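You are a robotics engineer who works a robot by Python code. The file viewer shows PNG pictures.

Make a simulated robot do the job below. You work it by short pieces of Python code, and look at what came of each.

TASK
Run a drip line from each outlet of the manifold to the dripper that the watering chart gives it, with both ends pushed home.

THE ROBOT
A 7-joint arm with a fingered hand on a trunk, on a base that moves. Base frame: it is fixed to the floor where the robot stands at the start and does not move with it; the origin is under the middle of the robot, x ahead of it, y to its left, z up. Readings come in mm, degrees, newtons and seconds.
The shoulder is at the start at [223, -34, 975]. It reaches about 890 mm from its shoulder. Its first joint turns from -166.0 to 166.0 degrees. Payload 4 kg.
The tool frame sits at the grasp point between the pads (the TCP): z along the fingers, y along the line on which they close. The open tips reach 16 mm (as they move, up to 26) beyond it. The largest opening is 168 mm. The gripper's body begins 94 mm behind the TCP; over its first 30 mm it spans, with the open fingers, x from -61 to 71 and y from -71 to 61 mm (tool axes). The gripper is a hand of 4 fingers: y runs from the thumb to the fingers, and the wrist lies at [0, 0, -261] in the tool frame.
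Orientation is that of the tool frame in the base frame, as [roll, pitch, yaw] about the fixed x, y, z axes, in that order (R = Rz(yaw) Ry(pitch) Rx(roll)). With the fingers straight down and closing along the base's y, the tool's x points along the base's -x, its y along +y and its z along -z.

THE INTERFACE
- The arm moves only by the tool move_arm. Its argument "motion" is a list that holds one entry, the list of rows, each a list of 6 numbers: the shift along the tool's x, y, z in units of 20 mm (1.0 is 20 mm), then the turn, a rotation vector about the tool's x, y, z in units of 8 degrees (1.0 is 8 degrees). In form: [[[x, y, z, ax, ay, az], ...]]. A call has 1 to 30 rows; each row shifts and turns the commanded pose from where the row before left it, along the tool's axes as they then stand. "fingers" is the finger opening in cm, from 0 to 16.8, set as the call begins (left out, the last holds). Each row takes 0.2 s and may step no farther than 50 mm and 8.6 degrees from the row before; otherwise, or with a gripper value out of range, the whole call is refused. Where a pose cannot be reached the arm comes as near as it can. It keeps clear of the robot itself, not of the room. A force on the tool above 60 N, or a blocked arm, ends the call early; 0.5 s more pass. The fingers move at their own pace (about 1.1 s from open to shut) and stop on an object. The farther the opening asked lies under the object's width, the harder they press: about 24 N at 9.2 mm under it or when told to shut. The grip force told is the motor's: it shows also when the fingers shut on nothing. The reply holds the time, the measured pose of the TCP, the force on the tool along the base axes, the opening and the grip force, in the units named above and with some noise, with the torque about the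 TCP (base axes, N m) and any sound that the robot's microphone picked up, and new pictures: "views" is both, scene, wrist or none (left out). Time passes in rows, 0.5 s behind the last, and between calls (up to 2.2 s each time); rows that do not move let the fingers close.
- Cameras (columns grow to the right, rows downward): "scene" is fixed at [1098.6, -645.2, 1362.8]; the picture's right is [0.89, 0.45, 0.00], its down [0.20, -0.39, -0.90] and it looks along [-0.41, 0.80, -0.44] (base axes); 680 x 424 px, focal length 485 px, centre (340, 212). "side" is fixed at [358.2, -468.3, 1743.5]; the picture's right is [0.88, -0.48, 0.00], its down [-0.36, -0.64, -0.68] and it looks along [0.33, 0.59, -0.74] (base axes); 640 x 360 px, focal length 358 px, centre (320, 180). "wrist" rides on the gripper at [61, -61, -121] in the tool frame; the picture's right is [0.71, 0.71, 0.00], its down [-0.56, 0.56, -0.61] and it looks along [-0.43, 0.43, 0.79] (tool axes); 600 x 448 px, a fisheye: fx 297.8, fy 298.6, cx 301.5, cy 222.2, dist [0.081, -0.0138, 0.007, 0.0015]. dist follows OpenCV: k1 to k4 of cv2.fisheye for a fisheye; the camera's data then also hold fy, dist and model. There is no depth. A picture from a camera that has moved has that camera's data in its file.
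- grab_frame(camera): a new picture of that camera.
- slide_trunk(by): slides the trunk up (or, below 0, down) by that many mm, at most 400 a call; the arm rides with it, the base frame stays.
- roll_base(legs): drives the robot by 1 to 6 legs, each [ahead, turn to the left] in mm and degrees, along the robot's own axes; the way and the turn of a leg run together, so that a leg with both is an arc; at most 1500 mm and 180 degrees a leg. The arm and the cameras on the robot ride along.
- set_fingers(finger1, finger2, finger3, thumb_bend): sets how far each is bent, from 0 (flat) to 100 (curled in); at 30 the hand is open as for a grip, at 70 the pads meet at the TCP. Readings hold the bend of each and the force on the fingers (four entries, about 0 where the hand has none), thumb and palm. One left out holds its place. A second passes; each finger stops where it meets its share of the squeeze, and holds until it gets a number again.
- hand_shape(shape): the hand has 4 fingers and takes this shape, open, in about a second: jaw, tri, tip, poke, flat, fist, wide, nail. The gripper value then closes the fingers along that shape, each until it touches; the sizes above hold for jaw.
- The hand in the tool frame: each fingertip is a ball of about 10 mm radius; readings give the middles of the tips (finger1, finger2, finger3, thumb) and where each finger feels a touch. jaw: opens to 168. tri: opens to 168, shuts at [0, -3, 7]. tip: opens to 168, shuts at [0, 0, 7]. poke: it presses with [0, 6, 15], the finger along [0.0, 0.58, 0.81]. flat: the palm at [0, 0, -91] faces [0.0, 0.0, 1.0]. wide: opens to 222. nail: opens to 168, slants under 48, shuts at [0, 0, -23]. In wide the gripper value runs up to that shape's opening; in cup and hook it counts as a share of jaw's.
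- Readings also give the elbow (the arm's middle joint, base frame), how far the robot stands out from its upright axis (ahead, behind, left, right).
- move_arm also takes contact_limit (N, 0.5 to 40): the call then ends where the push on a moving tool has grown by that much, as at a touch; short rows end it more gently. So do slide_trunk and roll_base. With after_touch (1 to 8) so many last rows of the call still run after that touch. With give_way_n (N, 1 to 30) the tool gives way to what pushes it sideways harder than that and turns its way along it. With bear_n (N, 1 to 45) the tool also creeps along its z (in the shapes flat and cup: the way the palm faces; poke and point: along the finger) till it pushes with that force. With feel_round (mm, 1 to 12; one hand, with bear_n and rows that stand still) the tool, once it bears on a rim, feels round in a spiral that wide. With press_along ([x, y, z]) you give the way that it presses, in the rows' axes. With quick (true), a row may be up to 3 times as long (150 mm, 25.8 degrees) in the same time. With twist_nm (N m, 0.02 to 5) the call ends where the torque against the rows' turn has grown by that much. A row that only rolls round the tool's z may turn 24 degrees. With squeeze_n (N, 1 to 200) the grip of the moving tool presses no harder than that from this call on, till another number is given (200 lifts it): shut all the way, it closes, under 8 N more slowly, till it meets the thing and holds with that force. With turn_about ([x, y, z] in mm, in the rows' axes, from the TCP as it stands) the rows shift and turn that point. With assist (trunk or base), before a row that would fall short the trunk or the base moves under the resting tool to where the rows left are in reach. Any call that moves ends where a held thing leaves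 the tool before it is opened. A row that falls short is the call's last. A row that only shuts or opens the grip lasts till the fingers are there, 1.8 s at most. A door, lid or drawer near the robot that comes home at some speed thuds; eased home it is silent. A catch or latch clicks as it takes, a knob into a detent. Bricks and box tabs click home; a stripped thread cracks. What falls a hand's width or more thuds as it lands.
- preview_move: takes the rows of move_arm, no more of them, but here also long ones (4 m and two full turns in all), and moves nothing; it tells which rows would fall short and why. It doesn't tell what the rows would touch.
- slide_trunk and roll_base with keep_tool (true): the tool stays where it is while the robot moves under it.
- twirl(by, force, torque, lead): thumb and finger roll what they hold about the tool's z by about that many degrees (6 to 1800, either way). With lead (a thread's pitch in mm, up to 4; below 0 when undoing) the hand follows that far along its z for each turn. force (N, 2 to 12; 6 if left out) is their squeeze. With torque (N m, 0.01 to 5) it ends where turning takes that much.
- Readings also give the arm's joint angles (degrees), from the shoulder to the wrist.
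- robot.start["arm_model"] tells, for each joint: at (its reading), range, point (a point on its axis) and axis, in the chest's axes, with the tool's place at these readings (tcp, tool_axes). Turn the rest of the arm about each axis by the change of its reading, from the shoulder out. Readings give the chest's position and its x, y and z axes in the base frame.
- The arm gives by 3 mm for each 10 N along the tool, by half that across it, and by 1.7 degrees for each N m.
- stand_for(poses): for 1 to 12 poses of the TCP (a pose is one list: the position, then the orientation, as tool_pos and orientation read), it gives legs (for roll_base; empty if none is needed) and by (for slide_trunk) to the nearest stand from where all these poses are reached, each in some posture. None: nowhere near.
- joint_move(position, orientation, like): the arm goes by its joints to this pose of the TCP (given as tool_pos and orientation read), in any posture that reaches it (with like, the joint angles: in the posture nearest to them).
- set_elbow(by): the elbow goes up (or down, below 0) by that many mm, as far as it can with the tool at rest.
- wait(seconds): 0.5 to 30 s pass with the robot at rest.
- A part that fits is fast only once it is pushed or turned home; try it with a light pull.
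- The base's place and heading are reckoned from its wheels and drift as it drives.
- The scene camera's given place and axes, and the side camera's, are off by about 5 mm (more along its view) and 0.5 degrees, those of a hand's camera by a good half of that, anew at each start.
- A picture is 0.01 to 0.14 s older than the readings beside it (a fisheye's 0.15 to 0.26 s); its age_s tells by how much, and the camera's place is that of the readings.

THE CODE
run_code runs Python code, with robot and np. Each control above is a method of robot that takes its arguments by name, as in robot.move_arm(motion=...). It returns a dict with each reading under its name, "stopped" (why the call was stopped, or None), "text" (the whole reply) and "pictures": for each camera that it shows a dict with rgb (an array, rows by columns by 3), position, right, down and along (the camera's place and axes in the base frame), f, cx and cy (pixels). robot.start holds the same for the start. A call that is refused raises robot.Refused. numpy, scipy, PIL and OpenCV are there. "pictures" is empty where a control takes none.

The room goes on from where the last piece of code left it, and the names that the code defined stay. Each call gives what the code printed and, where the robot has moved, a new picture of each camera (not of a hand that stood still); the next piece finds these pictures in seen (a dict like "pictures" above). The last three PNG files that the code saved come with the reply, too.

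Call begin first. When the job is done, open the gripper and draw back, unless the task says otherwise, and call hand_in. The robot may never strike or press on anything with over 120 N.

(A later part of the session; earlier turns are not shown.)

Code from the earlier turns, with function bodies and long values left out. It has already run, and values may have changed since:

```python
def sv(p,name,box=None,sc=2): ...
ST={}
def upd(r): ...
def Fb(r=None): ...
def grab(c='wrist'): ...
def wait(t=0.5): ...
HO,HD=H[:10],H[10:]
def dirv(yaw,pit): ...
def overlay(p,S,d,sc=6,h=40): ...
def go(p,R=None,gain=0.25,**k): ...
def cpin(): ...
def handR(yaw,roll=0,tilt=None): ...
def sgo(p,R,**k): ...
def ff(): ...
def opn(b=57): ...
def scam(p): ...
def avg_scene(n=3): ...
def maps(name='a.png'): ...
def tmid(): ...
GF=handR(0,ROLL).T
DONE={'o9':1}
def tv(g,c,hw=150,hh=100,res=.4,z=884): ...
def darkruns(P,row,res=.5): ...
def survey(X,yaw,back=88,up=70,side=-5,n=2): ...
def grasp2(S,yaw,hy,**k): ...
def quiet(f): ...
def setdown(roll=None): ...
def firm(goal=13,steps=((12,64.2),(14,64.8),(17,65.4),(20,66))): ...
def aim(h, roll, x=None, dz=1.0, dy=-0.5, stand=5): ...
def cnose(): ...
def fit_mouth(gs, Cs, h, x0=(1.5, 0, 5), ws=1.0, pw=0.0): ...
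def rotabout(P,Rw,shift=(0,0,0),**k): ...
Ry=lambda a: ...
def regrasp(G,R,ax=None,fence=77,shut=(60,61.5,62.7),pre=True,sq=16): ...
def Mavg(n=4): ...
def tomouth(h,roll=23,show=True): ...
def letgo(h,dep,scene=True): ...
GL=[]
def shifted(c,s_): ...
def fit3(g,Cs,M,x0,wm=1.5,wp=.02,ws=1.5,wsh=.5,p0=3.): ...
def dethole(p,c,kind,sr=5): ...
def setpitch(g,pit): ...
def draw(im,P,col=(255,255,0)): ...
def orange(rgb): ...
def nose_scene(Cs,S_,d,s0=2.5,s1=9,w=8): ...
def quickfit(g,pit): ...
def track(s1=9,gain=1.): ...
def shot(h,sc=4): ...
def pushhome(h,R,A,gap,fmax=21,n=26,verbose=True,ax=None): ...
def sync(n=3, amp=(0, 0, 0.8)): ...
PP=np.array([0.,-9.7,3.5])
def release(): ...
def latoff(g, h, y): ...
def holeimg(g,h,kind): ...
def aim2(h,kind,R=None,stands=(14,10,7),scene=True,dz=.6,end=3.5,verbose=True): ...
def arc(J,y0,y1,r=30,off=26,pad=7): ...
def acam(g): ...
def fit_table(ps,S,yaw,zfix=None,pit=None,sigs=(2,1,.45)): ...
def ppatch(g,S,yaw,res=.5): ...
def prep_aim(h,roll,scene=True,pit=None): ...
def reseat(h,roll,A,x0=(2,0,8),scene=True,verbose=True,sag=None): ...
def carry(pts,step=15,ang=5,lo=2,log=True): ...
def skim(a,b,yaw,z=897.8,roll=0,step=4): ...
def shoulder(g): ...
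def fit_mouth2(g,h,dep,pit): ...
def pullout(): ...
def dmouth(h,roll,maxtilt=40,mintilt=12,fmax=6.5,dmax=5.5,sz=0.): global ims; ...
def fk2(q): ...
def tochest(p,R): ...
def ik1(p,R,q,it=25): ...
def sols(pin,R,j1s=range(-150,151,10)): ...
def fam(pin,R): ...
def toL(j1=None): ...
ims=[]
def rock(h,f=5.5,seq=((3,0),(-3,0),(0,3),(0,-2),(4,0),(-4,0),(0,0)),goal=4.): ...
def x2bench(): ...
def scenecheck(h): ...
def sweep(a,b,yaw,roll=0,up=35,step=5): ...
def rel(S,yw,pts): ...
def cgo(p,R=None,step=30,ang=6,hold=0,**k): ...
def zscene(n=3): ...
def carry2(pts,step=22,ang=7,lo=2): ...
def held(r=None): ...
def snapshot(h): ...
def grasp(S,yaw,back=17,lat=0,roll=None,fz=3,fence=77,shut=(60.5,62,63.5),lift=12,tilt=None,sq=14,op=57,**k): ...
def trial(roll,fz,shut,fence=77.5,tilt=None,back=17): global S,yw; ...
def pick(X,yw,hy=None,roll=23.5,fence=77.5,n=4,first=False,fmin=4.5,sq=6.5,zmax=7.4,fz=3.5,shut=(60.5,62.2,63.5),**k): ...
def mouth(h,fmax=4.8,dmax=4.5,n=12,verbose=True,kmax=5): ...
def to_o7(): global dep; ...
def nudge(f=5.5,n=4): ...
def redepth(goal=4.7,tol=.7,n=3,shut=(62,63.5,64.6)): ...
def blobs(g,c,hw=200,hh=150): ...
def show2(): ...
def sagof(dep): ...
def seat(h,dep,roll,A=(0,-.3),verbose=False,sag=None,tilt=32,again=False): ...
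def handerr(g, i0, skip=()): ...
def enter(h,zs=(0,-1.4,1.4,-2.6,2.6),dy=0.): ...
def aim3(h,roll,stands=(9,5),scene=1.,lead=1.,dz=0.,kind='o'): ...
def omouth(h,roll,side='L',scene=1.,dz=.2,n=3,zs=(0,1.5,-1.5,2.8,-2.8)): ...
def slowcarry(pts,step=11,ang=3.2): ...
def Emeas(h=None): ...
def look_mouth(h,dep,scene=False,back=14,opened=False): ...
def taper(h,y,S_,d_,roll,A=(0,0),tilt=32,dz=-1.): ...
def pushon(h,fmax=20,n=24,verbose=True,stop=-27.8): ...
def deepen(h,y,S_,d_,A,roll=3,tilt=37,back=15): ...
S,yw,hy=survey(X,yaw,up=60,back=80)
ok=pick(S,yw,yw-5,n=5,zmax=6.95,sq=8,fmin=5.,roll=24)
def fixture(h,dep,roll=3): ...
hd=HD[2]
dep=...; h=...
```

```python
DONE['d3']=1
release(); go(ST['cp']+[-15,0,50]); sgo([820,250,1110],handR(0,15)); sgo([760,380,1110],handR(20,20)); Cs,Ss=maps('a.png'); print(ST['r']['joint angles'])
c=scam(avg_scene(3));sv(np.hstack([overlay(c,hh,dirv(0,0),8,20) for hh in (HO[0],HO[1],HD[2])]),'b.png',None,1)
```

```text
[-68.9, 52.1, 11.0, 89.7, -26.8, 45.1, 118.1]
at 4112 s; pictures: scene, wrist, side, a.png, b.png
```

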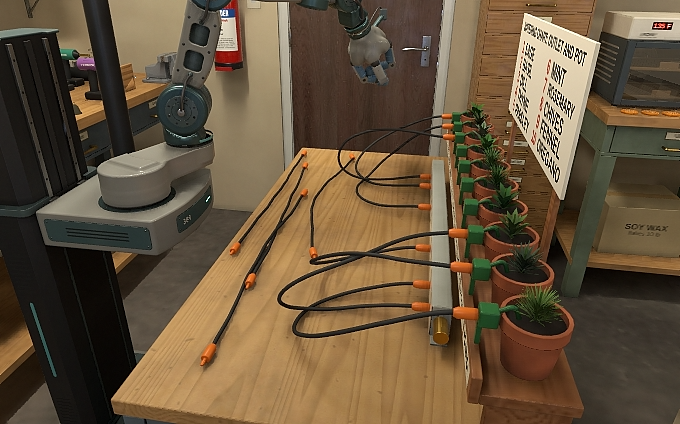

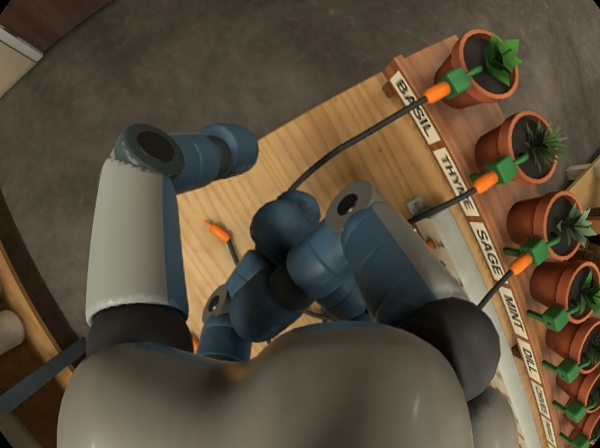

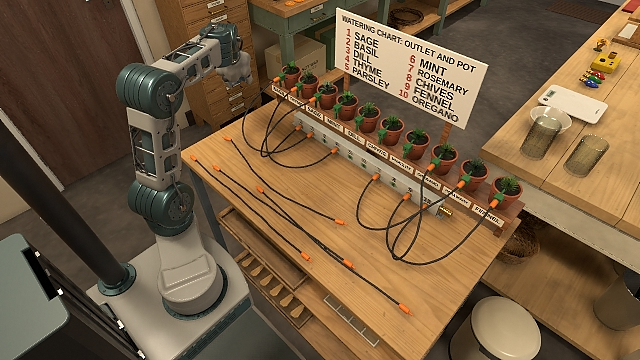

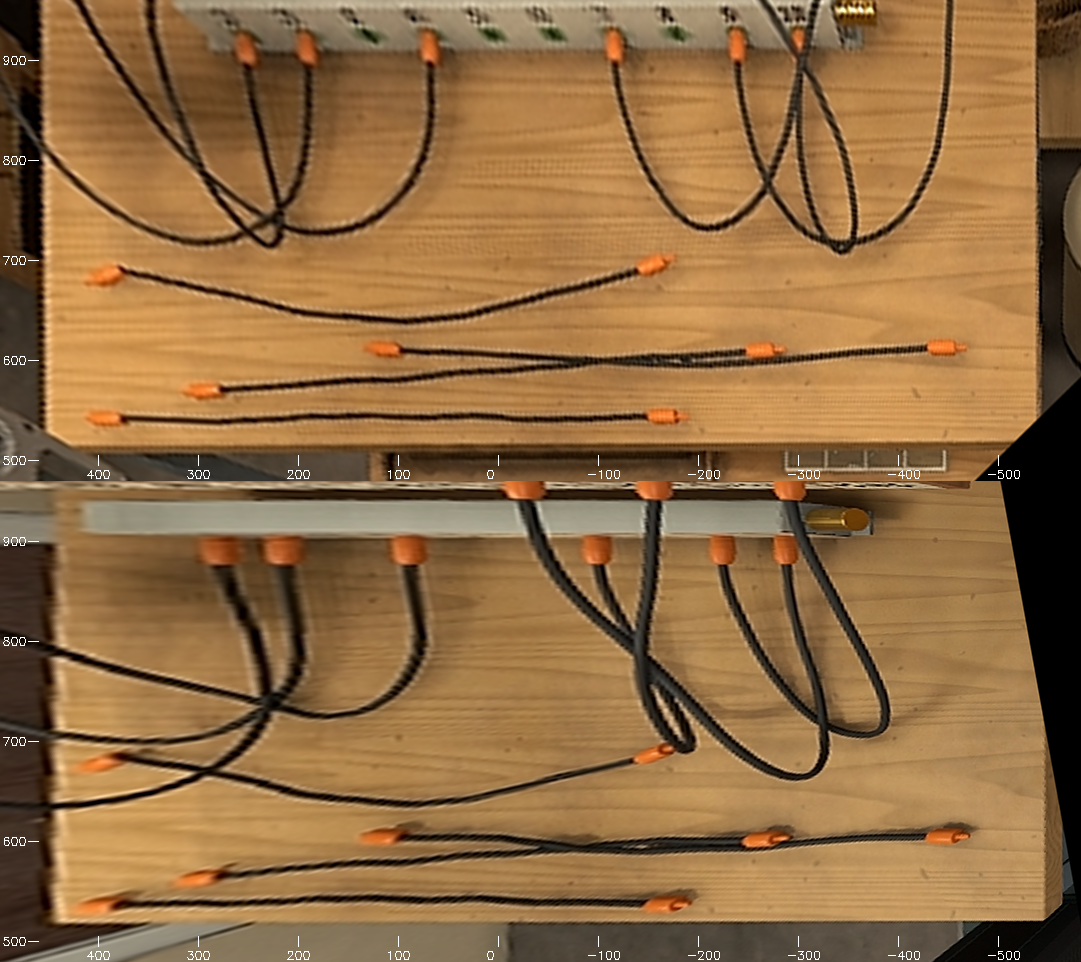

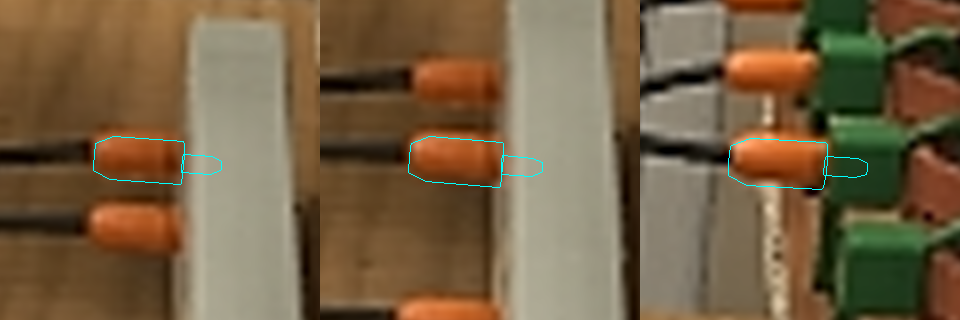

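```python
h=HO[4]
sgo([640,250,1110],handR(30,15));sgo([600,60,1080],handR(60,15));sgo([600,40,985],handR(85,20));print(ST['r']['joint angles'])
S,yw,hy=survey([607,125],90,up=70);P=ST['P'].copy();sv(P,'b.png',None,1)
ok=pick(S,yw,hy,op=58,lat=-2,n=4,sq=8,fmin=4.5,zmax=7.5,roll=24);print(ok,ST['r']['time'])
if ok:
    c=cpin();slowcarry([([c[0]+10,c[1]-3,908],78,23),([680,65,911],52,22),([760,5,911],25,21),([820,-10,907],8,19),([856,h[1],904],0,18)],step=14,ang=4)
    dep=omouth(h,18,side='L',n=3)
```

```text
[31.5, -25.7, 3.4, 130.4, -54.8, 52.4, 48.5]
survey [605.8 119.8 886.3] 86.0 0.23 cable {33: np.float64(0.8), 43: np.float64(0.5), 53: np.float64(0.0), 63: np.float64(-0.8), 73: np.float64(-1.2)} hand yaw 86.0
down 3.1 (3.8, 0.0) [890.8 894.8] shut 3.6 (6.0, 6.3) [891. 891.] up (5.2, 4.7) [77.0, 63.0]
   hold [  2.2  -6.2   2.5  -0.1 -19.1   8.5] (5.2, 4.7)
too high (np.float64(3.0), (4.0, 0.1), array([892.6, 895.8]))
F [-0.6  0.2  3.2] contact at [625.8  96.4] fence [626.3  97.9 892.7]
down 5.3 (5.6, 0.0) [890.3 894.9] shut 5.4 (5.0, 9.8) [890.9 891.4] up (3.6, 3.2) [77.0, 63.0]
   hold [  2.4  -6.4   2.2   0.1 -18.9   7.8] (3.7, 3.2)
too high (np.float64(3.5), (0.1, 0.1), array([891.1, 895.3]))
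F [-0.8  1.6  3.3] contact at [638.1  99.1] fence [627.7 101.5 891.1]
False 4181.3
at 4181 s; pictures: scene, wrist, side, b.png
```

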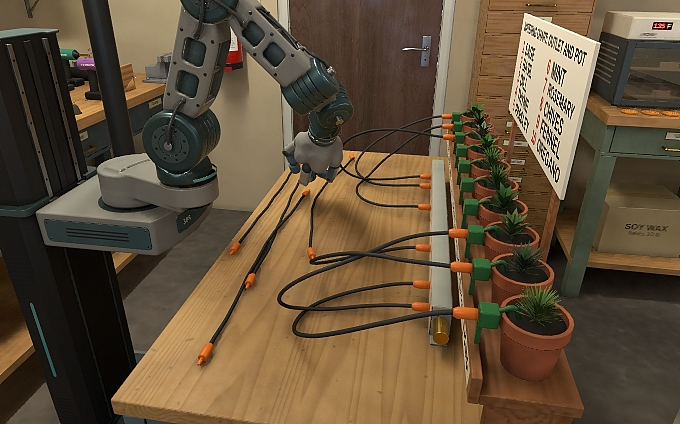

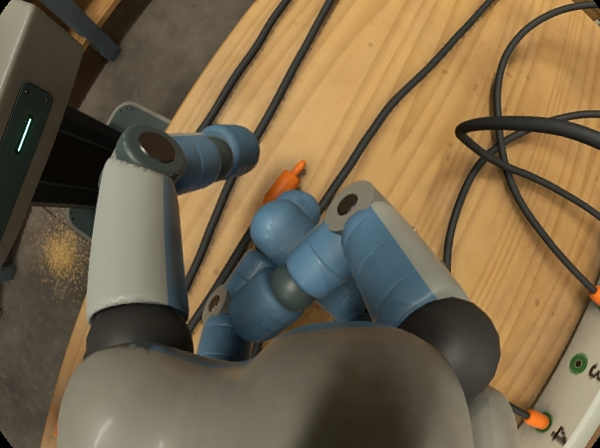

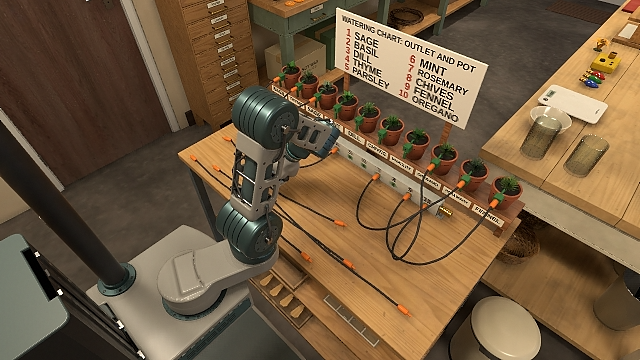

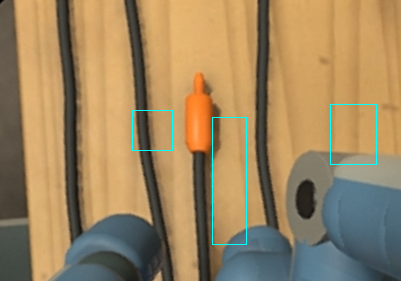

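```python
go(ST['cp']+[0,0,20]);sgo([620,130,950],handR(35,0))
sweep([620,152],[[645,145],[648,100],[650,60]],35)
sgo([605,50,960],handR(85,20))
S,yw,hy=survey([609,118],88,up=70);P=ST['P'].copy();sv(P,'b.png',None,1)
ok=pick(S,yw,hy,op=57.5,lat=-1,n=3,sq=8.5,fmin=4.2,zmax=8.0,roll=24);print(ok,ST['r']['time'])
if ok:
    c=cpin();slowcarry([([c[0]+10,c[1]-3,908],78,23),([680,65,911],52,22),([760,5,911],25,21),([820,-10,907],8,19),([856,h[1],904],0,18)],step=14,ang=4)
    dep=omouth(h,18,side='L',n=3)
```

```text
thumb z 890.3 890.5
survey [611.6 120.  886.3] 82.3 0.17 cable {33: np.float64(0.2), 43: np.float64(0.0), 53: np.float64(-0.8), 63: np.float64(-1.5), 73: np.float64(-2.2)} hand yaw 83.0
down 2.5 (3.0, 0.0) [891.2 895.3] shut 3.2 (5.6, 8.1) [891.6 890.7] up (6.7, 6.1) [77.0, 63.0]
   hold [  1.2  -6.1   1.8  -0.1 -19.1   6.6] (6.6, 6.1)
True 4211.4
   c 78 (6.6, 6.1) [[1.8, -6.1, 2.2], [-0.1, -19.3, 7.2]]
   c 52 (6.5, 6.0) [[1.2, -6.4, 2.1], [0.5, -18.9, 8.3]]
   c 25 (6.5, 6.0) [[1.2, -6.8, 2.0], [0.1, -18.8, 8.5]]
   c 8 (6.5, 5.9) [[0.3, -5.7, 1.9], [-0.2, -18.0, 8.8]]
   c 0 (6.4, 5.8) [[-0.8, -6.1, 2.0], [-0.5, -17.7, 7.9]]
   aim 9 m 0.93 hole-nose [7.7 1.7] read [ 0.7 -1.3 -0.5] vis [ 1.5 -1.9  0.7] E [ 1.2 -1.8  0.5] scene -1.7 x [ 2.3 12.6  0.2 -0.3 -4.5 18.8] (6.6, 5.9)
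   aim 5 m 0.91 hole-nose [5.9 0.3] read [-0.2 -1.4  0. ] vis [ 0.2 -2.4  0.6] E [ 0.5 -2.1  0.6] scene 1.2 x [ 2.3 12.8  0.2 -0.2 -2.4 19.1] (6.7, 5.7)
   probe z 0.2 dep 2.1 slip 0.2 [-0.3 -0.8 -0.1] [-1.2 -0.7  0. ] (7.3, 5.6)
  mouth 2.5/2.5/+0.0/-0.4(+0.0) 3.1/2.8/-0.3/+0.1(+0.0) 3.1/4.4/+0.1/-0.2(+0.0) 3.4/4.4/+0.6/-0.0(+0.8) 3.3/4.0/+0.0/+0.2(-0.6) 3.9/3.0/+0.4/-0.5(+1.5) 4.3/4.0/+0.2/+0.3(+0.0) 4.9/3.7/+0.2/+0.5(-1.2) 5.8/4.4/+0.2/+0.0(+2.0) | lat [-0.4  0.5] slip 1.5 F [-2.9  0.4  1.4] (6.5, 6.1)
at 4231 s; pictures: scene, wrist, side, b.png, a.png
```

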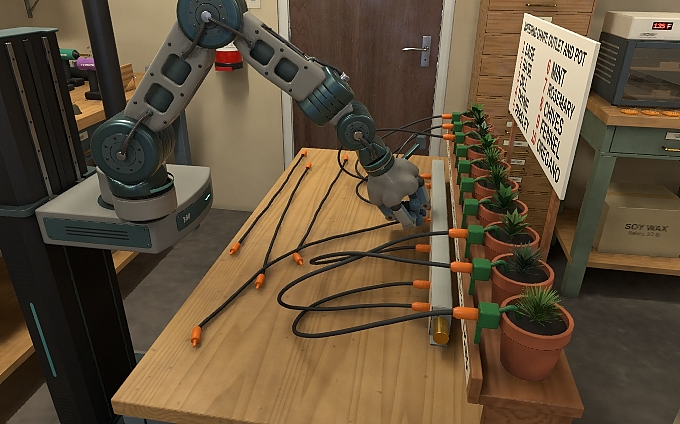

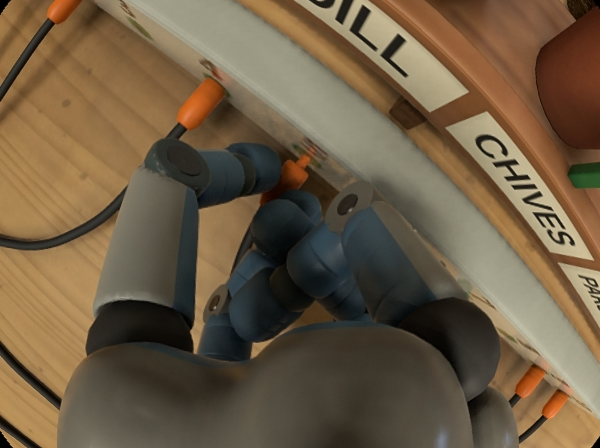

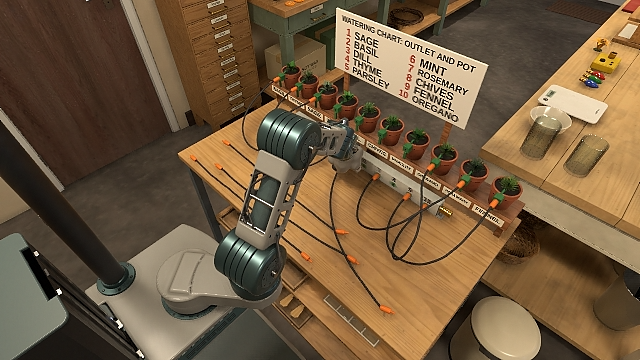

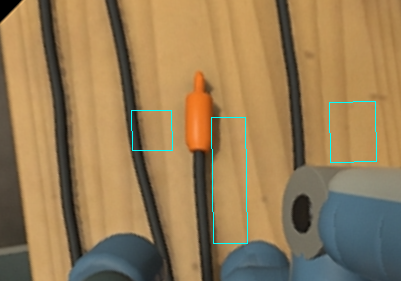

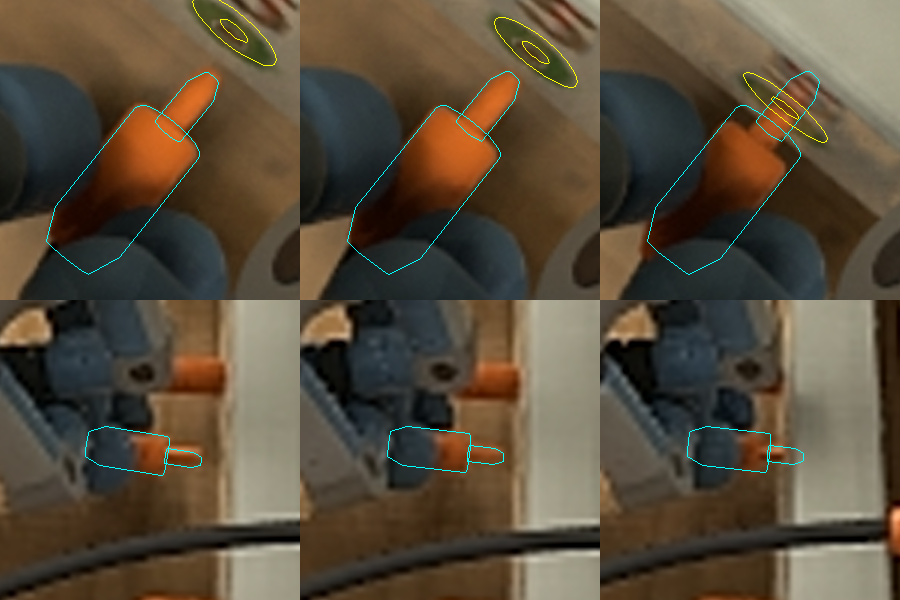

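```python
hd=HD[3]
if fixture(h,4.,roll=10):
    pullout()
    carry2([([860,5,945],5,9,35),([868,70,1000],12,8,34),([880,165,1075],15,8,36),([885,115,1040],5,8,33),([890,hd[1],1019],0,8,32)],step=18,ang=5)
    print(ff(),tmid(),Fb());h=hd
    dep=dmouth(h,8,dmax=7);print(dep)
    sv(np.hstack(ims),'a.png',None,1)
```

```text
in mouth [ 5.1  0.7  5.1 -1.7  1.3] E [-0.2 -1.   0.4]
   touch [  0.   -7.2  -4.9   1.9 -20.1   2.6] (7.3, 8.7) [ 0.2  1.4 -0.2]
   nudged [-4.9  2.5 -0.1]
   touch [ -1.2  -7.3  -6.4   1.2 -19.3   4.5] (10.5, 12.4) [-0.5  2.8 -0.3]
  deep True (10.4, 12.5) [-0.4  2.4  0.3] [ -1.1  -6.8  -6.2   1.5 -18.9   5.1]
  out [ 1.1 11.8  5.1  0.6 -2.  15.8] (12.8, 11.9)
(12.9, 12.2) [  0.8 -13.2   1.2] [-0.3 -0.1 -0.2]
  x [ 1.2 11.8  4.6 -0.5  3.  15.9] tilt 27.0 every row is in reach
  tip [-10.9  -0.2   0.8] [-1.6  1.7] pit 4.2 hole 0.06 [1.1 3. ] (12.7, 11.9) [  1.4 -13.4   0.6]
  tip [-5.1  0.1  0.1] [-2.6  1. ] pit 3.2 hole -1 [ 1.2 -3.3] (12.8, 12.0) [  1.6 -13.2   1. ]
  tip [-3.3  0.7  0.9] [-2.7 -0.9] pit 1.4 hole -1 [-1.  0.] (12.8, 12.0) [  1.4 -13.3   0.9]
  mouth 1.7/0.2/+0.4/-0.3(+0.0) 2.7/1.1/+0.2/-0.3(+0.0) 3.3/3.3/+0.3/-1.1(+0.0) 3.9/3.4/-0.6/-0.9(+0.8) 4.4/3.4/-0.9/-0.3(-0.6) 5.6/4.0/+0.2/-0.6(+1.5) 7.3/3.4/-0.1/+1.8(-1.2) | lat [-0.5  0.3] slip -0.6 F [-5.2  0.   0.3] (11.5, 10.8)
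7.280176283357401
at 4280 s; pictures: scene, wrist, side, a.png
```

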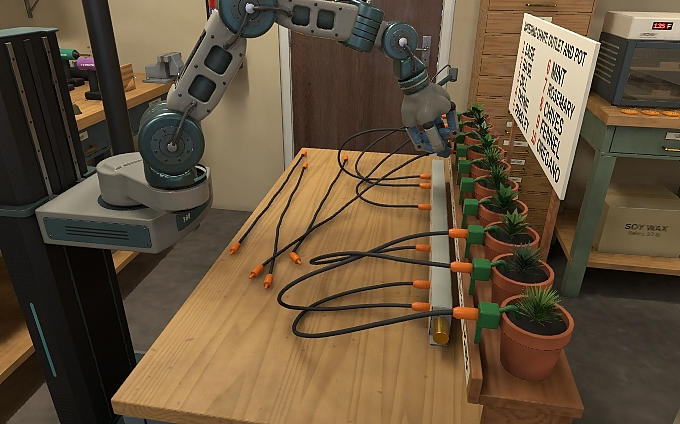

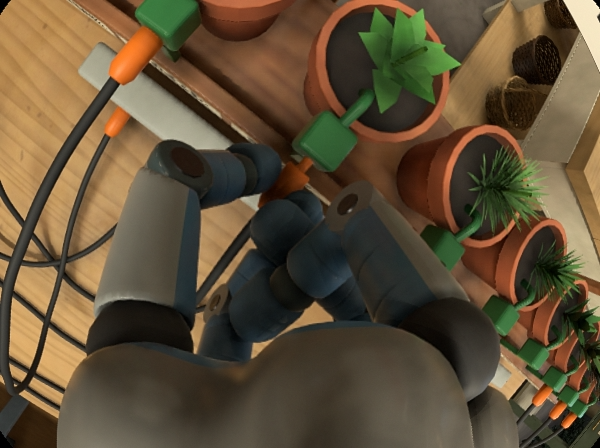

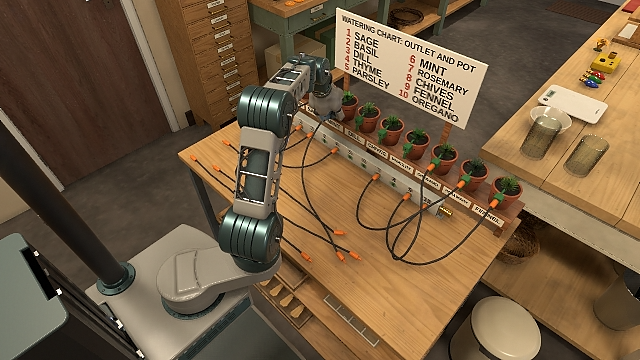

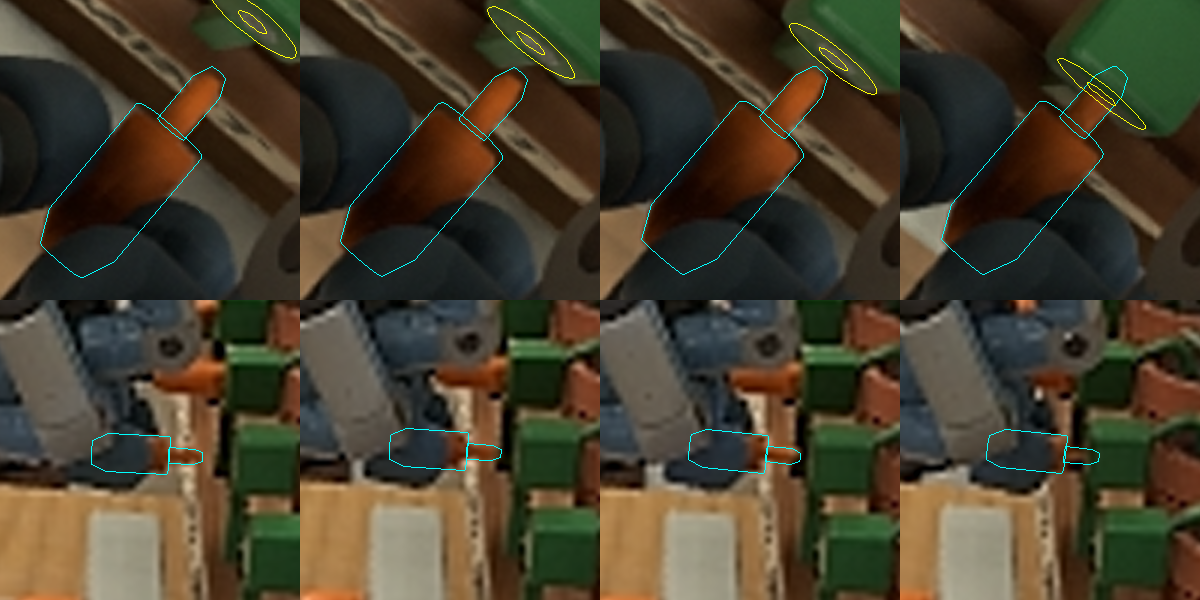

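```python
L=seat(h,5.5,8,verbose=False);show2();print(ST['L'][-7:])
```

```text
in mouth [ 5.3 -4.3  3.9 -0.4 -0.8] E [ 1.3 -0.9 -0.5]
  gripped dz -1.0 [-3.9  0.7 -0.1] (2.5, 6.2) [ 4.7 -5.8  3.8  4.9 -9.7  7.8] tz -0.15235727144434016
  gripped dz -3.7 [-0.1  0.2 -0.2] (2.9, 3.2) [  4.5  -4.4  -7.    6.9 -13.    1.1] tz 7.418206798004958
  gripped dz -0.3 [-3.3  0.8  0.2] (2.0, 5.2) [  5.6  -5.2   6.3   5.2 -11.4   8.2] tz 0.39317487423185526
  gripped dz -2.6 [-0.9  0.  -0.1] (8.3, 7.3) [  5.7  -5.3   1.1   5.4 -10.8   5.1] tz 2.6396382962826515
  level 2.2 [-3.6  0.5 -0.6] (6.0, 8.9) [[6.6, -5.0, 2.8], [4.7, -11.5, 7.5]]
  end: at [-30.8   1.6  -2.6] F [-20.9   0.1   0.1] steps 12 from -37.2 touch [[5.9, -4.7, 0.2], [4.2, -12.5, 4.6]] (12.8, 11.2)
[[-17.1  -0.2  -0.9 -31.3   1.9  -3. ]
 [-18.4   0.4  -2.9 -31.2   1.8  -2.9]
 [-19.    1.   -2.1 -31.2   1.7  -2.9]
 [-19.3   1.3   0.4 -31.1   1.7  -3.4]
 [-21.4  -1.4  -0.4 -30.7   1.6  -2.2]
 [-21.6   0.2  -0.5 -30.6   1.5  -2.4]
 [-21.3   0.4   1.  -30.6   1.5  -2.6]]
at 4337 s; pictures: scene, wrist, side, a.png
```

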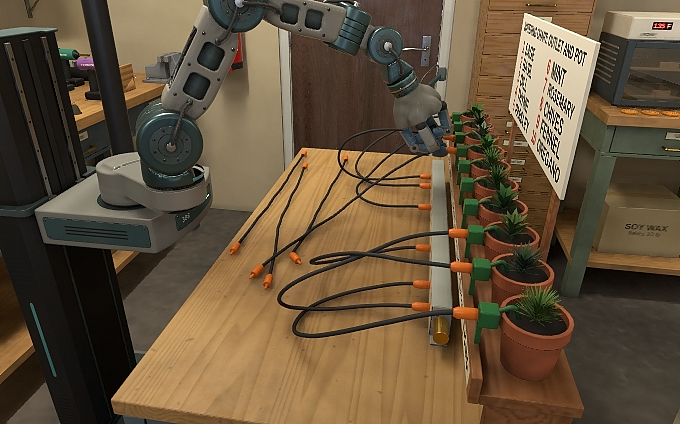

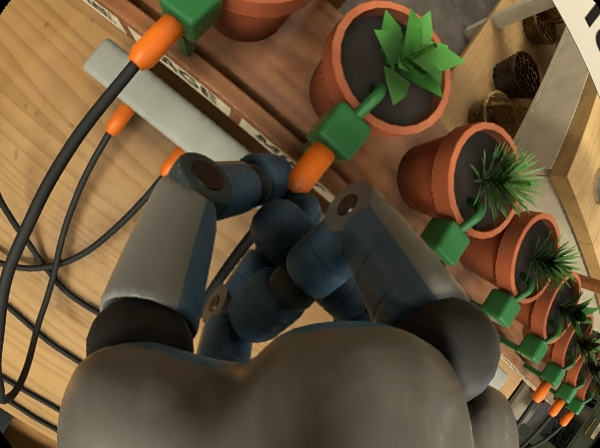

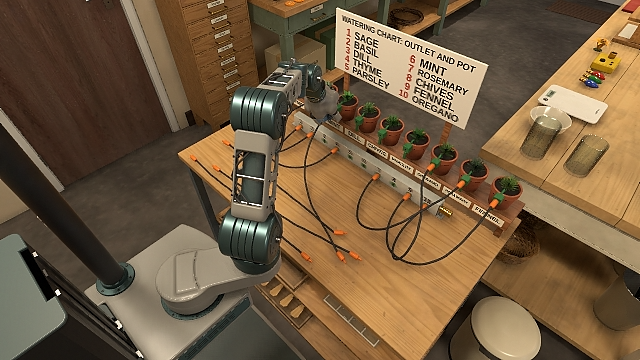

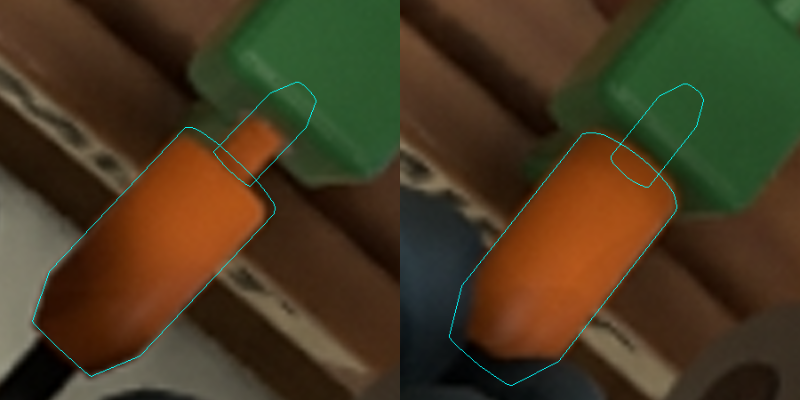

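```python
def taper(h,y,S_,d_,roll,A=(0,0),tilt=32,dz=None):
    dz=(-1.2 if h[2]<950 else -2.3) if dz is None else dz
    R=handR(y[1]*.5,roll,tilt+max(y[2],0)*.4);E=ST['E'];A=np.r_[0,A];dy=0
    for k in range(5):
        G=S_-32*d_+A-E+[0,dy,dz]
        upd(robot.set_fingers(finger3=77.5,thumb_bend=57))
        cgo(G-1.5*d_-R@(PP+[0,-3.5,0]),R,step=5,ang=4,squeeze_n=18);cgo(G-R@PP,R,step=3,hold=1)
        for b in (63,65.5,67,68): upd(robot.set_fingers(thumb_bend=b))
        M=Mavg(2)
        if M is None or min(ff())<2: print('  loose',Fb(),ff(),ST['r']['touch'][2:]);cgo(ST['cp']+1.5*d_+[0,np.clip(Fb()[1],-1.2,1.2),0],hold=2);M=Mavg(2)
        tz=None if M is None else (GF.T@M[3:])[2];print('  gripped dz',round(dz,1),Fb(),ff(),M,'tz',tz)
        if M is None: dz-=1.5;dy+=1 if ff()[1]>ff()[0] else -1
        elif tz<1.2: dz-=min((3.2-tz)*.5,2.5)
        elif tz>5.8: dz+=min((tz-3.2)*.45,2.5)
        else: break
        F=Fb();cgo(ST['cp']+[min(0,F[0]*.3),0,0]);opn(57)
    else: return False
    M=(M[:3]+M[3:])/2;up=np.clip((GF.T@M)[2]-(GF.T@PP)[2],1.5,6);off=ST['cR']@GF[:,2]*up*.8
    L=np.linalg.norm(S_-32*d_-h);T=h+[-L+1,dy,0]+A-E-off*[0,1,1];T[2]=min(T[2],G[2]+38*np.sin(np.radians(max(y[2],0)))+.5)
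    R2=handR(0,roll,tilt);cgo(T-R2@PP,R2,step=2.5,ang=2,hold=2);print('  level',round(up,1),Fb(),ff(),ST['r']['touch'][2:])
    return min(ff())>1.5
DONE['d4']=1
release();go(ST['cp']+[-15,0,50]);sgo([800,80,1110],handR(0,15));sgo([740,100,1120],handR(10,15));toL()
sgo([700,-40,1090],handR(-35,15));sgo([630,-120,1000],handR(-62,18));print(ST['r']['joint angles']);wait(.5);g=grab();bl=blobs(g,[630,-210],120,90);print(bl)
sv(tv(g,[630,-190],150,105,.35),'a.png',None,1)
```

```text
like [-50.  80. -11. 112. -50.  50. 102.] 34
None [-47.3, 77.4, -12.3, 113.9, -50.2, 50.2, 101.8] [-0.5  0.4  0.4]
[-69.8, 115.2, -15.1, 141.2, -6.4, 19.7, 116.2]
[(array([ 668. , -194.9]), np.float64(-49.2952520826339), np.int32(1236)), (array([ 634. , -278.1]), np.float64(-83.56424137258041), np.int32(1376)), (array([ 601.2, -253.5]), np.float64(-102.13883829273279), np.int32(1331))]
at 4355 s; pictures: scene, wrist, side, a.png
```

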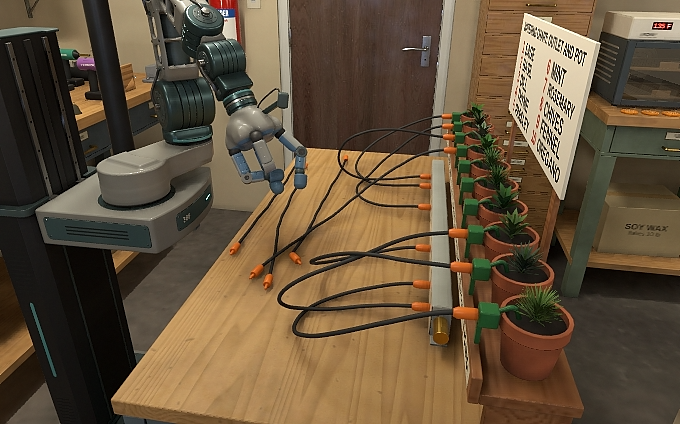

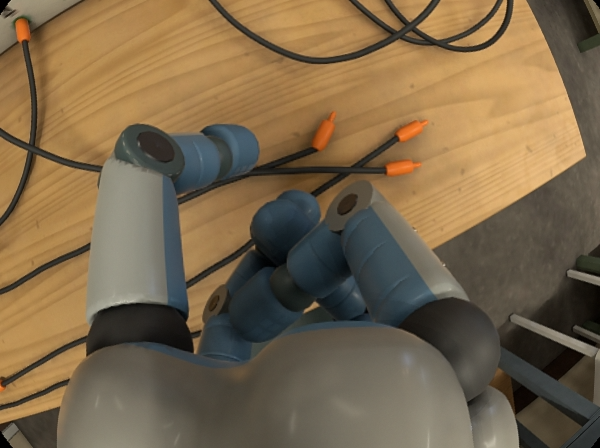

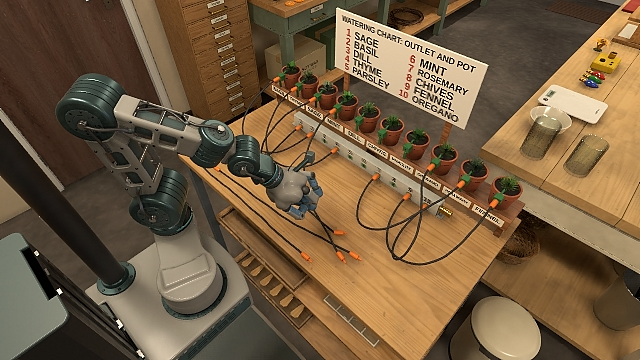

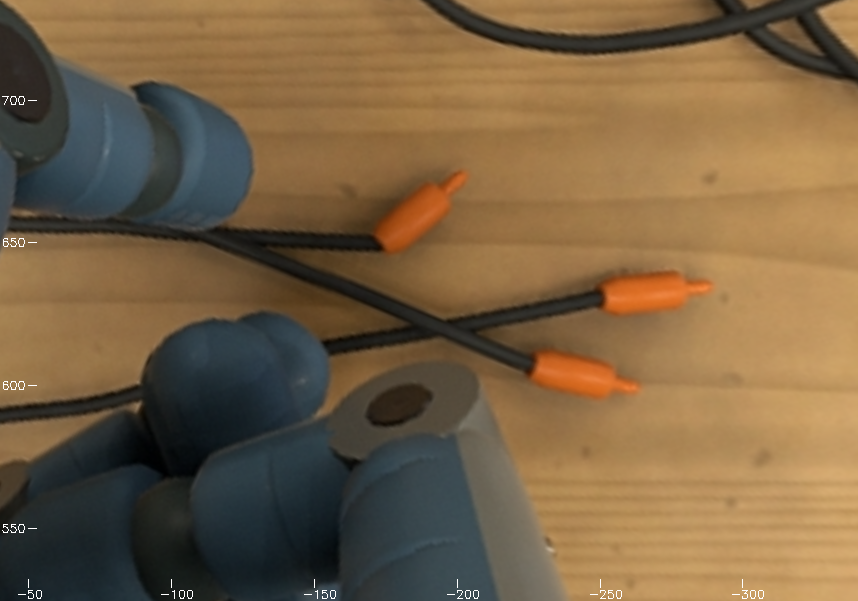

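```python
h=HO[5];print(fam([605,-237,886],handR(-103,24))[1])
S,yw,hy=survey([601,-253],-102,up=55,back=55,side=5);P=ST['P'].copy();sv(P,'b.png',None,1)
ok=pick(S,yw,yw,op=59.5,lat=-6,n=1,zmax=7.3,sq=8,fmin=4.8,roll=24);print(ok,ST['r']['time'],ST['r']['joint angles'])
def to_o6():
    global dep
    c=cpin();slowcarry([([c[0]+10,c[1]+8,905],-90,23),([660,-195,912],-68,22),([715,-135,912],-45,20),([775,-88,910],-22,16),([825,-74,907],-7,12),([856,h[1],905],1,10)])
    dep=omouth(h,10,side='R',n=2)
if ok: to_o6()
```

```text
(np.float64(12.234528424312884), array([-80. , 116.4,  22.4, 128.8,  19.2,  -4. , 159.8]))
survey [ 601.2 -251.8  886.3] -102.7 0.1 cable {33: np.float64(1.0), 43: np.float64(3.0), 53: np.float64(6.8)} hand yaw -102.7
down 3.2 (3.2, 0.1) [890.3 893.2] shut 3.3 (5.7, 9.6) [890.9 890.8] up (5.7, 5.3) [77.0, 63.0]
   hold [  3.7  -6.1   4.2  -0.  -19.    7.3] (5.7, 5.3)
False 4373.6 [-67.4, 107.8, 9.3, 137.5, 16.6, -0.8, 154.9]
at 4374 s; pictures: scene, wrist, side, b.png
```

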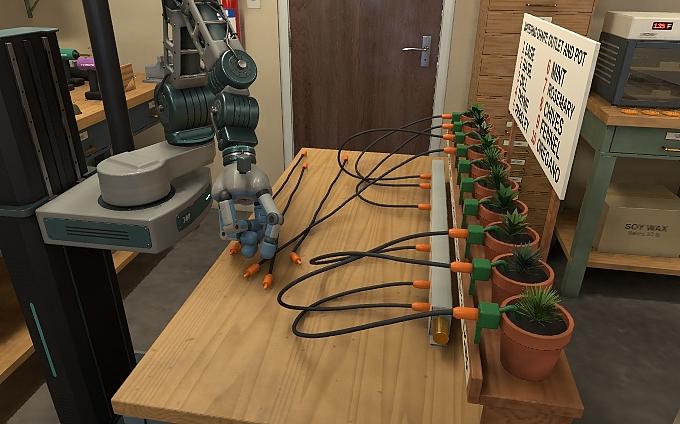

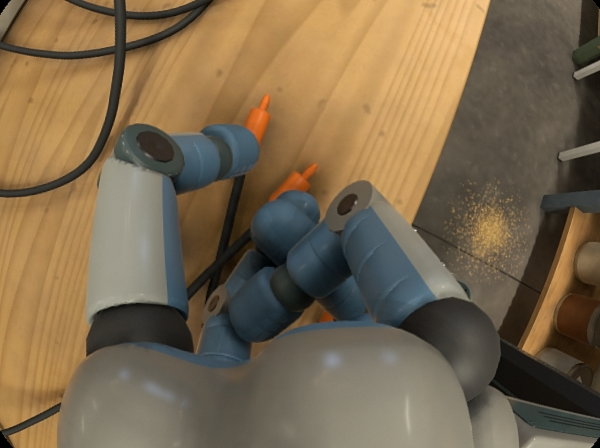

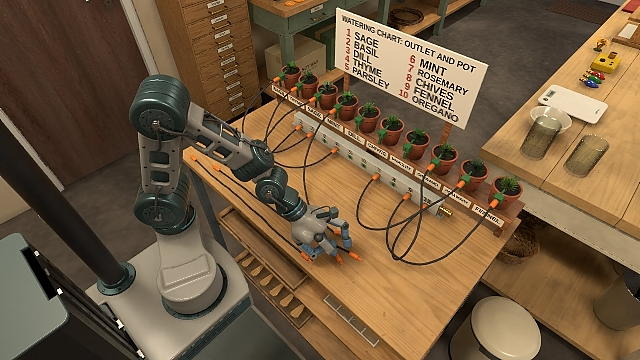

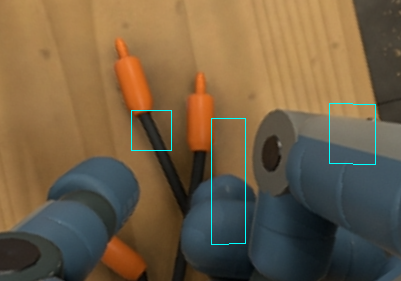

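```python
import inspect
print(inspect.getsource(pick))
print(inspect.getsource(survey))
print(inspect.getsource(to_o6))
S,yw,hy=survey([600,-252],-105,up=55,back=55,side=5)
print(S,yw,hy)
```

```text
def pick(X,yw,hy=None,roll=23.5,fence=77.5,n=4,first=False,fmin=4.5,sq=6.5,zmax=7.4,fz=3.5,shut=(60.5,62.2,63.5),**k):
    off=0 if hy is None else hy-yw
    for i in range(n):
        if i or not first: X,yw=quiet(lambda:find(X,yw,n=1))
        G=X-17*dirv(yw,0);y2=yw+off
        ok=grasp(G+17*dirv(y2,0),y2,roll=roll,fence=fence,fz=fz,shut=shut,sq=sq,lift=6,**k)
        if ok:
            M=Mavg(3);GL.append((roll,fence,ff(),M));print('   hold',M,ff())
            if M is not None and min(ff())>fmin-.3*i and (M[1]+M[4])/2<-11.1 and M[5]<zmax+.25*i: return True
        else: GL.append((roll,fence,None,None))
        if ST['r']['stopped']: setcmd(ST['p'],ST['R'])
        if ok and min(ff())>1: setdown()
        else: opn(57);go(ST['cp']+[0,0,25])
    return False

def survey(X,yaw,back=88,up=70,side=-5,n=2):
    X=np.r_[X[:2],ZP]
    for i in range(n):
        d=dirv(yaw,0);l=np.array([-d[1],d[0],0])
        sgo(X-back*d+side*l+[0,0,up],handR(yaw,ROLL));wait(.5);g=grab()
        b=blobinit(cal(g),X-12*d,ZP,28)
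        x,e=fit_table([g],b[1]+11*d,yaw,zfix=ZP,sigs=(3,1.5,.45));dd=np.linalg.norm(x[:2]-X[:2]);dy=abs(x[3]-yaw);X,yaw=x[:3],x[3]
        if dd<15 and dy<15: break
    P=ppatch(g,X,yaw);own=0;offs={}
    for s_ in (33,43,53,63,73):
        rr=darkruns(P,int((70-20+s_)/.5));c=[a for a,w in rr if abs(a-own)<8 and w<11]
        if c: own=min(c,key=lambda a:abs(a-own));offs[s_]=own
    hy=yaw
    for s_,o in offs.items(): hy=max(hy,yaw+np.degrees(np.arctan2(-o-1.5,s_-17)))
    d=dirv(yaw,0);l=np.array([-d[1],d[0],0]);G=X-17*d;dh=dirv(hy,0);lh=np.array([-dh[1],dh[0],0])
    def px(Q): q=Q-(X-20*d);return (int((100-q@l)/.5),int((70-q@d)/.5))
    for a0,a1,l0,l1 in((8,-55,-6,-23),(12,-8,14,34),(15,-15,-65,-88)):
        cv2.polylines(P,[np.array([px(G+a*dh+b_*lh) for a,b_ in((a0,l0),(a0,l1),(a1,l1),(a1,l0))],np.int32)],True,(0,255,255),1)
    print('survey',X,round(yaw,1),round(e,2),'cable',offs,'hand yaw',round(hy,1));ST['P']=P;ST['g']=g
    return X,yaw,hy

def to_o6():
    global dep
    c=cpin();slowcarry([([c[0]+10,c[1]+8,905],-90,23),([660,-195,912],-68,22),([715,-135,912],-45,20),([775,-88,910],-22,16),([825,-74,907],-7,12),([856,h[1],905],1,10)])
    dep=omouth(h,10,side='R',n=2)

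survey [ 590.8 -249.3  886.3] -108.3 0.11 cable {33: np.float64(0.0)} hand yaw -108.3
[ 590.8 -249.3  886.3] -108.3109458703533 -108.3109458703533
at 4375 s; pictures: scene, wrist, side
```

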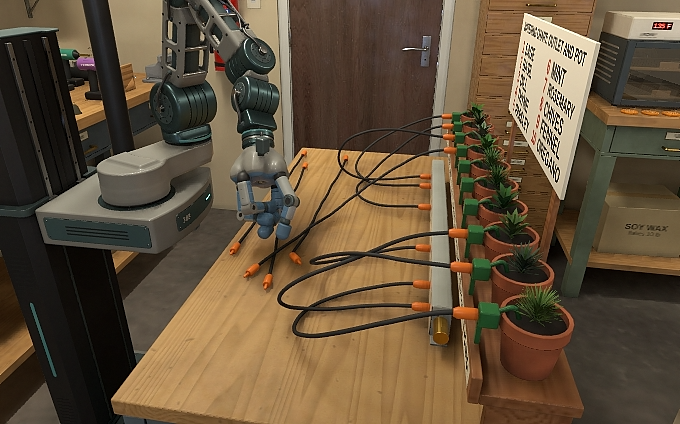

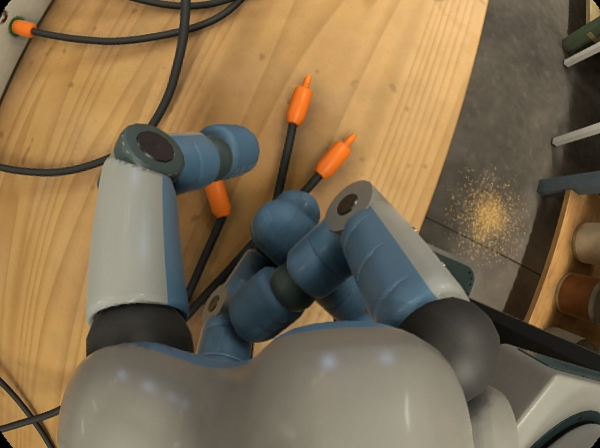

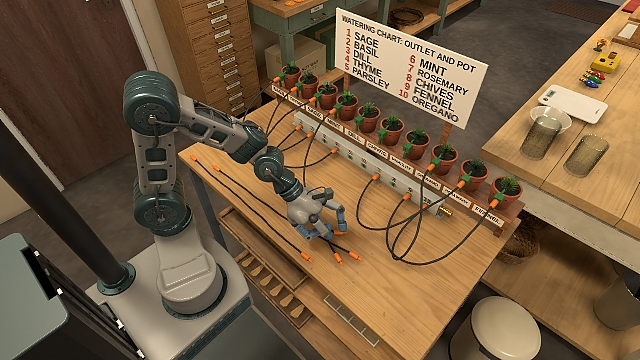

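```python
sv(ST['P'],'a.png',None,1.5)
print(GL[-6:])
```

```text
[(24, 77.5, (5.2, 4.7), array([  2.2,  -6.2,   2.5,  -0.1, -19.1,   8.5])), (24, 77.5, None, None), (24, 77.5, (3.7, 3.2), array([  2.4,  -6.4,   2.2,   0.1, -18.9,   7.8])), (24, 77.5, None, None), (24, 77.5, (6.6, 6.1), array([  1.2,  -6.1,   1.8,  -0.1, -19.1,   6.6])), (24, 77.5, (5.7, 5.3), array([  3.7,  -6.1,   4.2,  -0. , -19. ,   7.3]))]
at 4375 s; pictures: a.png
```

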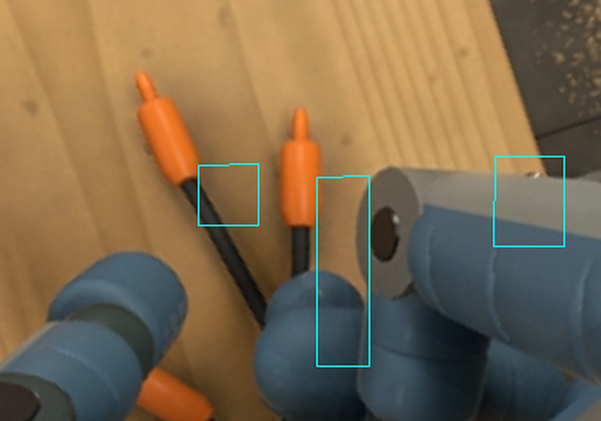

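```python
ok=pick(S,yw,yw,op=59.5,lat=-5,n=2,zmax=7.3,sq=8,fmin=4.8,roll=24,first=True);print(ok,ff(),cpin(),ST['r']['joint angles'])
```

```text
down 3.2 (3.4, 0.1) [889.2 892.7] shut 5.1 (3.9, 8.3) [890.1 889.2] up (4.5, 4.1) [77.0, 63.0]
   hold [  4.1  -6.3   4.1   0.2 -18.8   7.2] (3.9, 3.7)
down 5.1 (0.1, 0.2) [890.4 894.2] shut 6.1 (6.0, 8.0) [891.2 889.4] up (4.7, 3.9) [77.0, 63.0]
   hold [  2.4  -4.5   2.    0.  -18.7   8. ] (3.2, 2.6)
False (0.0, 0.1) [ 584.8 -228.2  922.5] [-73.4, 106.7, 12.0, 135.0, 25.1, 3.4, 167.1]
at 4411 s; pictures: scene, wrist, side
```

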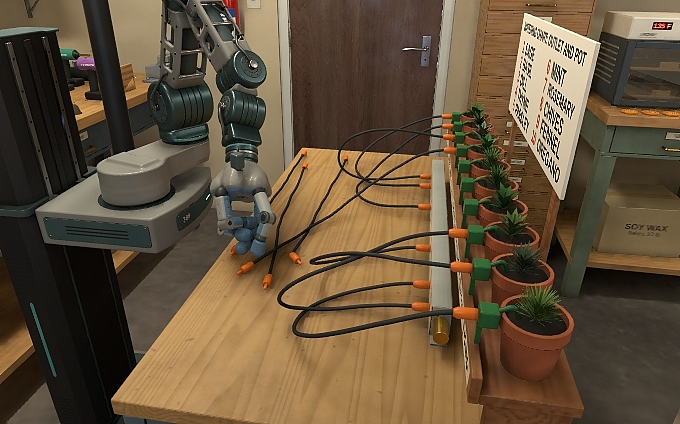

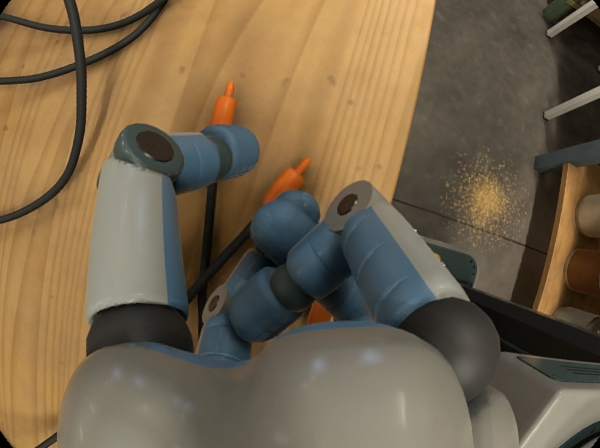

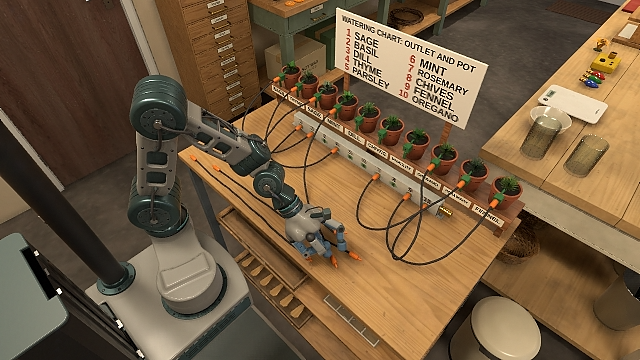

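```python
S,yw,hy=survey([577,-243],-115,up=55,back=55,side=5);sv(ST['P'],'a.png',None,1.5)
print(fam(S-17*dirv(yw,0),handR(yw,24)))
```

```text
Traceback (most recent call last):
  File "code265", line 1, in <module>
    S,yw,hy=survey([577,-243],-115,up=55,back=55,side=5);sv(ST['P'],'a.png',None,1.5)
            ~~~~~~^^^^^^^^^^^^^^^^^^^^^^^^^^^^^^^^^^^^^^
  File "code92", line 13, in survey
    sgo(X-back*d+side*l+[0,0,up],handR(yaw,ROLL));wait(.5);g=grab()
    ~~~^^^^^^^^^^^^^^^^^^^^^^^^^^^^^^^^^^^^^^^^^^
  File "code43", line 8, in sgo
    if not t.startswith('every row'): raise Exception('reach: '+t)
                                      ^^^^^^^^^^^^^^^^^^^^^^^^^^^^
Exception: reach: would fall short: row 1 (row 1: joint 7 at its end (1 is at the shoulder); short by 15.0 mm and 1.0 degrees; another posture of the arm reaches the last pose; with assist the robot looks for a place from which the rows are in reach)
at 4411 s; pictures: scene, wrist, side
```

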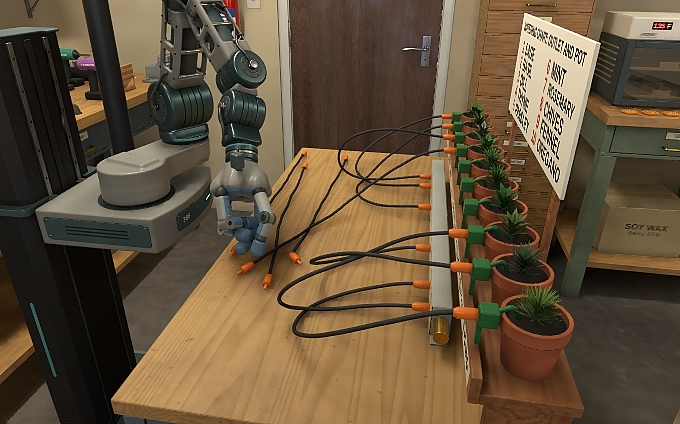

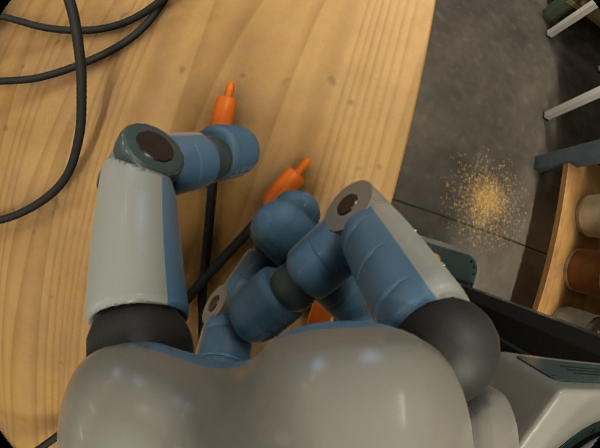

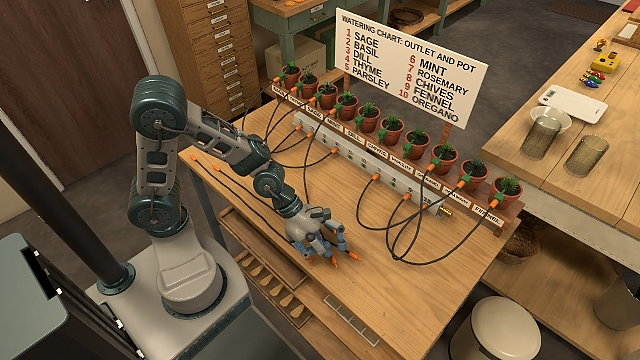

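```python
sgo([610,-130,985],handR(-80,18));wait(.5);g=grab()
print(blobs(g,[620,-230],130,130))
sv(tv(g,[640,-200],150,150,.5),'a.png',None,1)
```

```text
[(array([ 668.1, -194.2]), np.float64(-48.6004619266468), np.int32(1343)), (array([ 633.2, -277.8]), np.float64(-83.80944895381602), np.int32(1418)), (array([ 576.8, -244.5]), np.float64(-112.69911801362228), np.int32(1392))]
at 4413 s; pictures: scene, wrist, side, a.png
```

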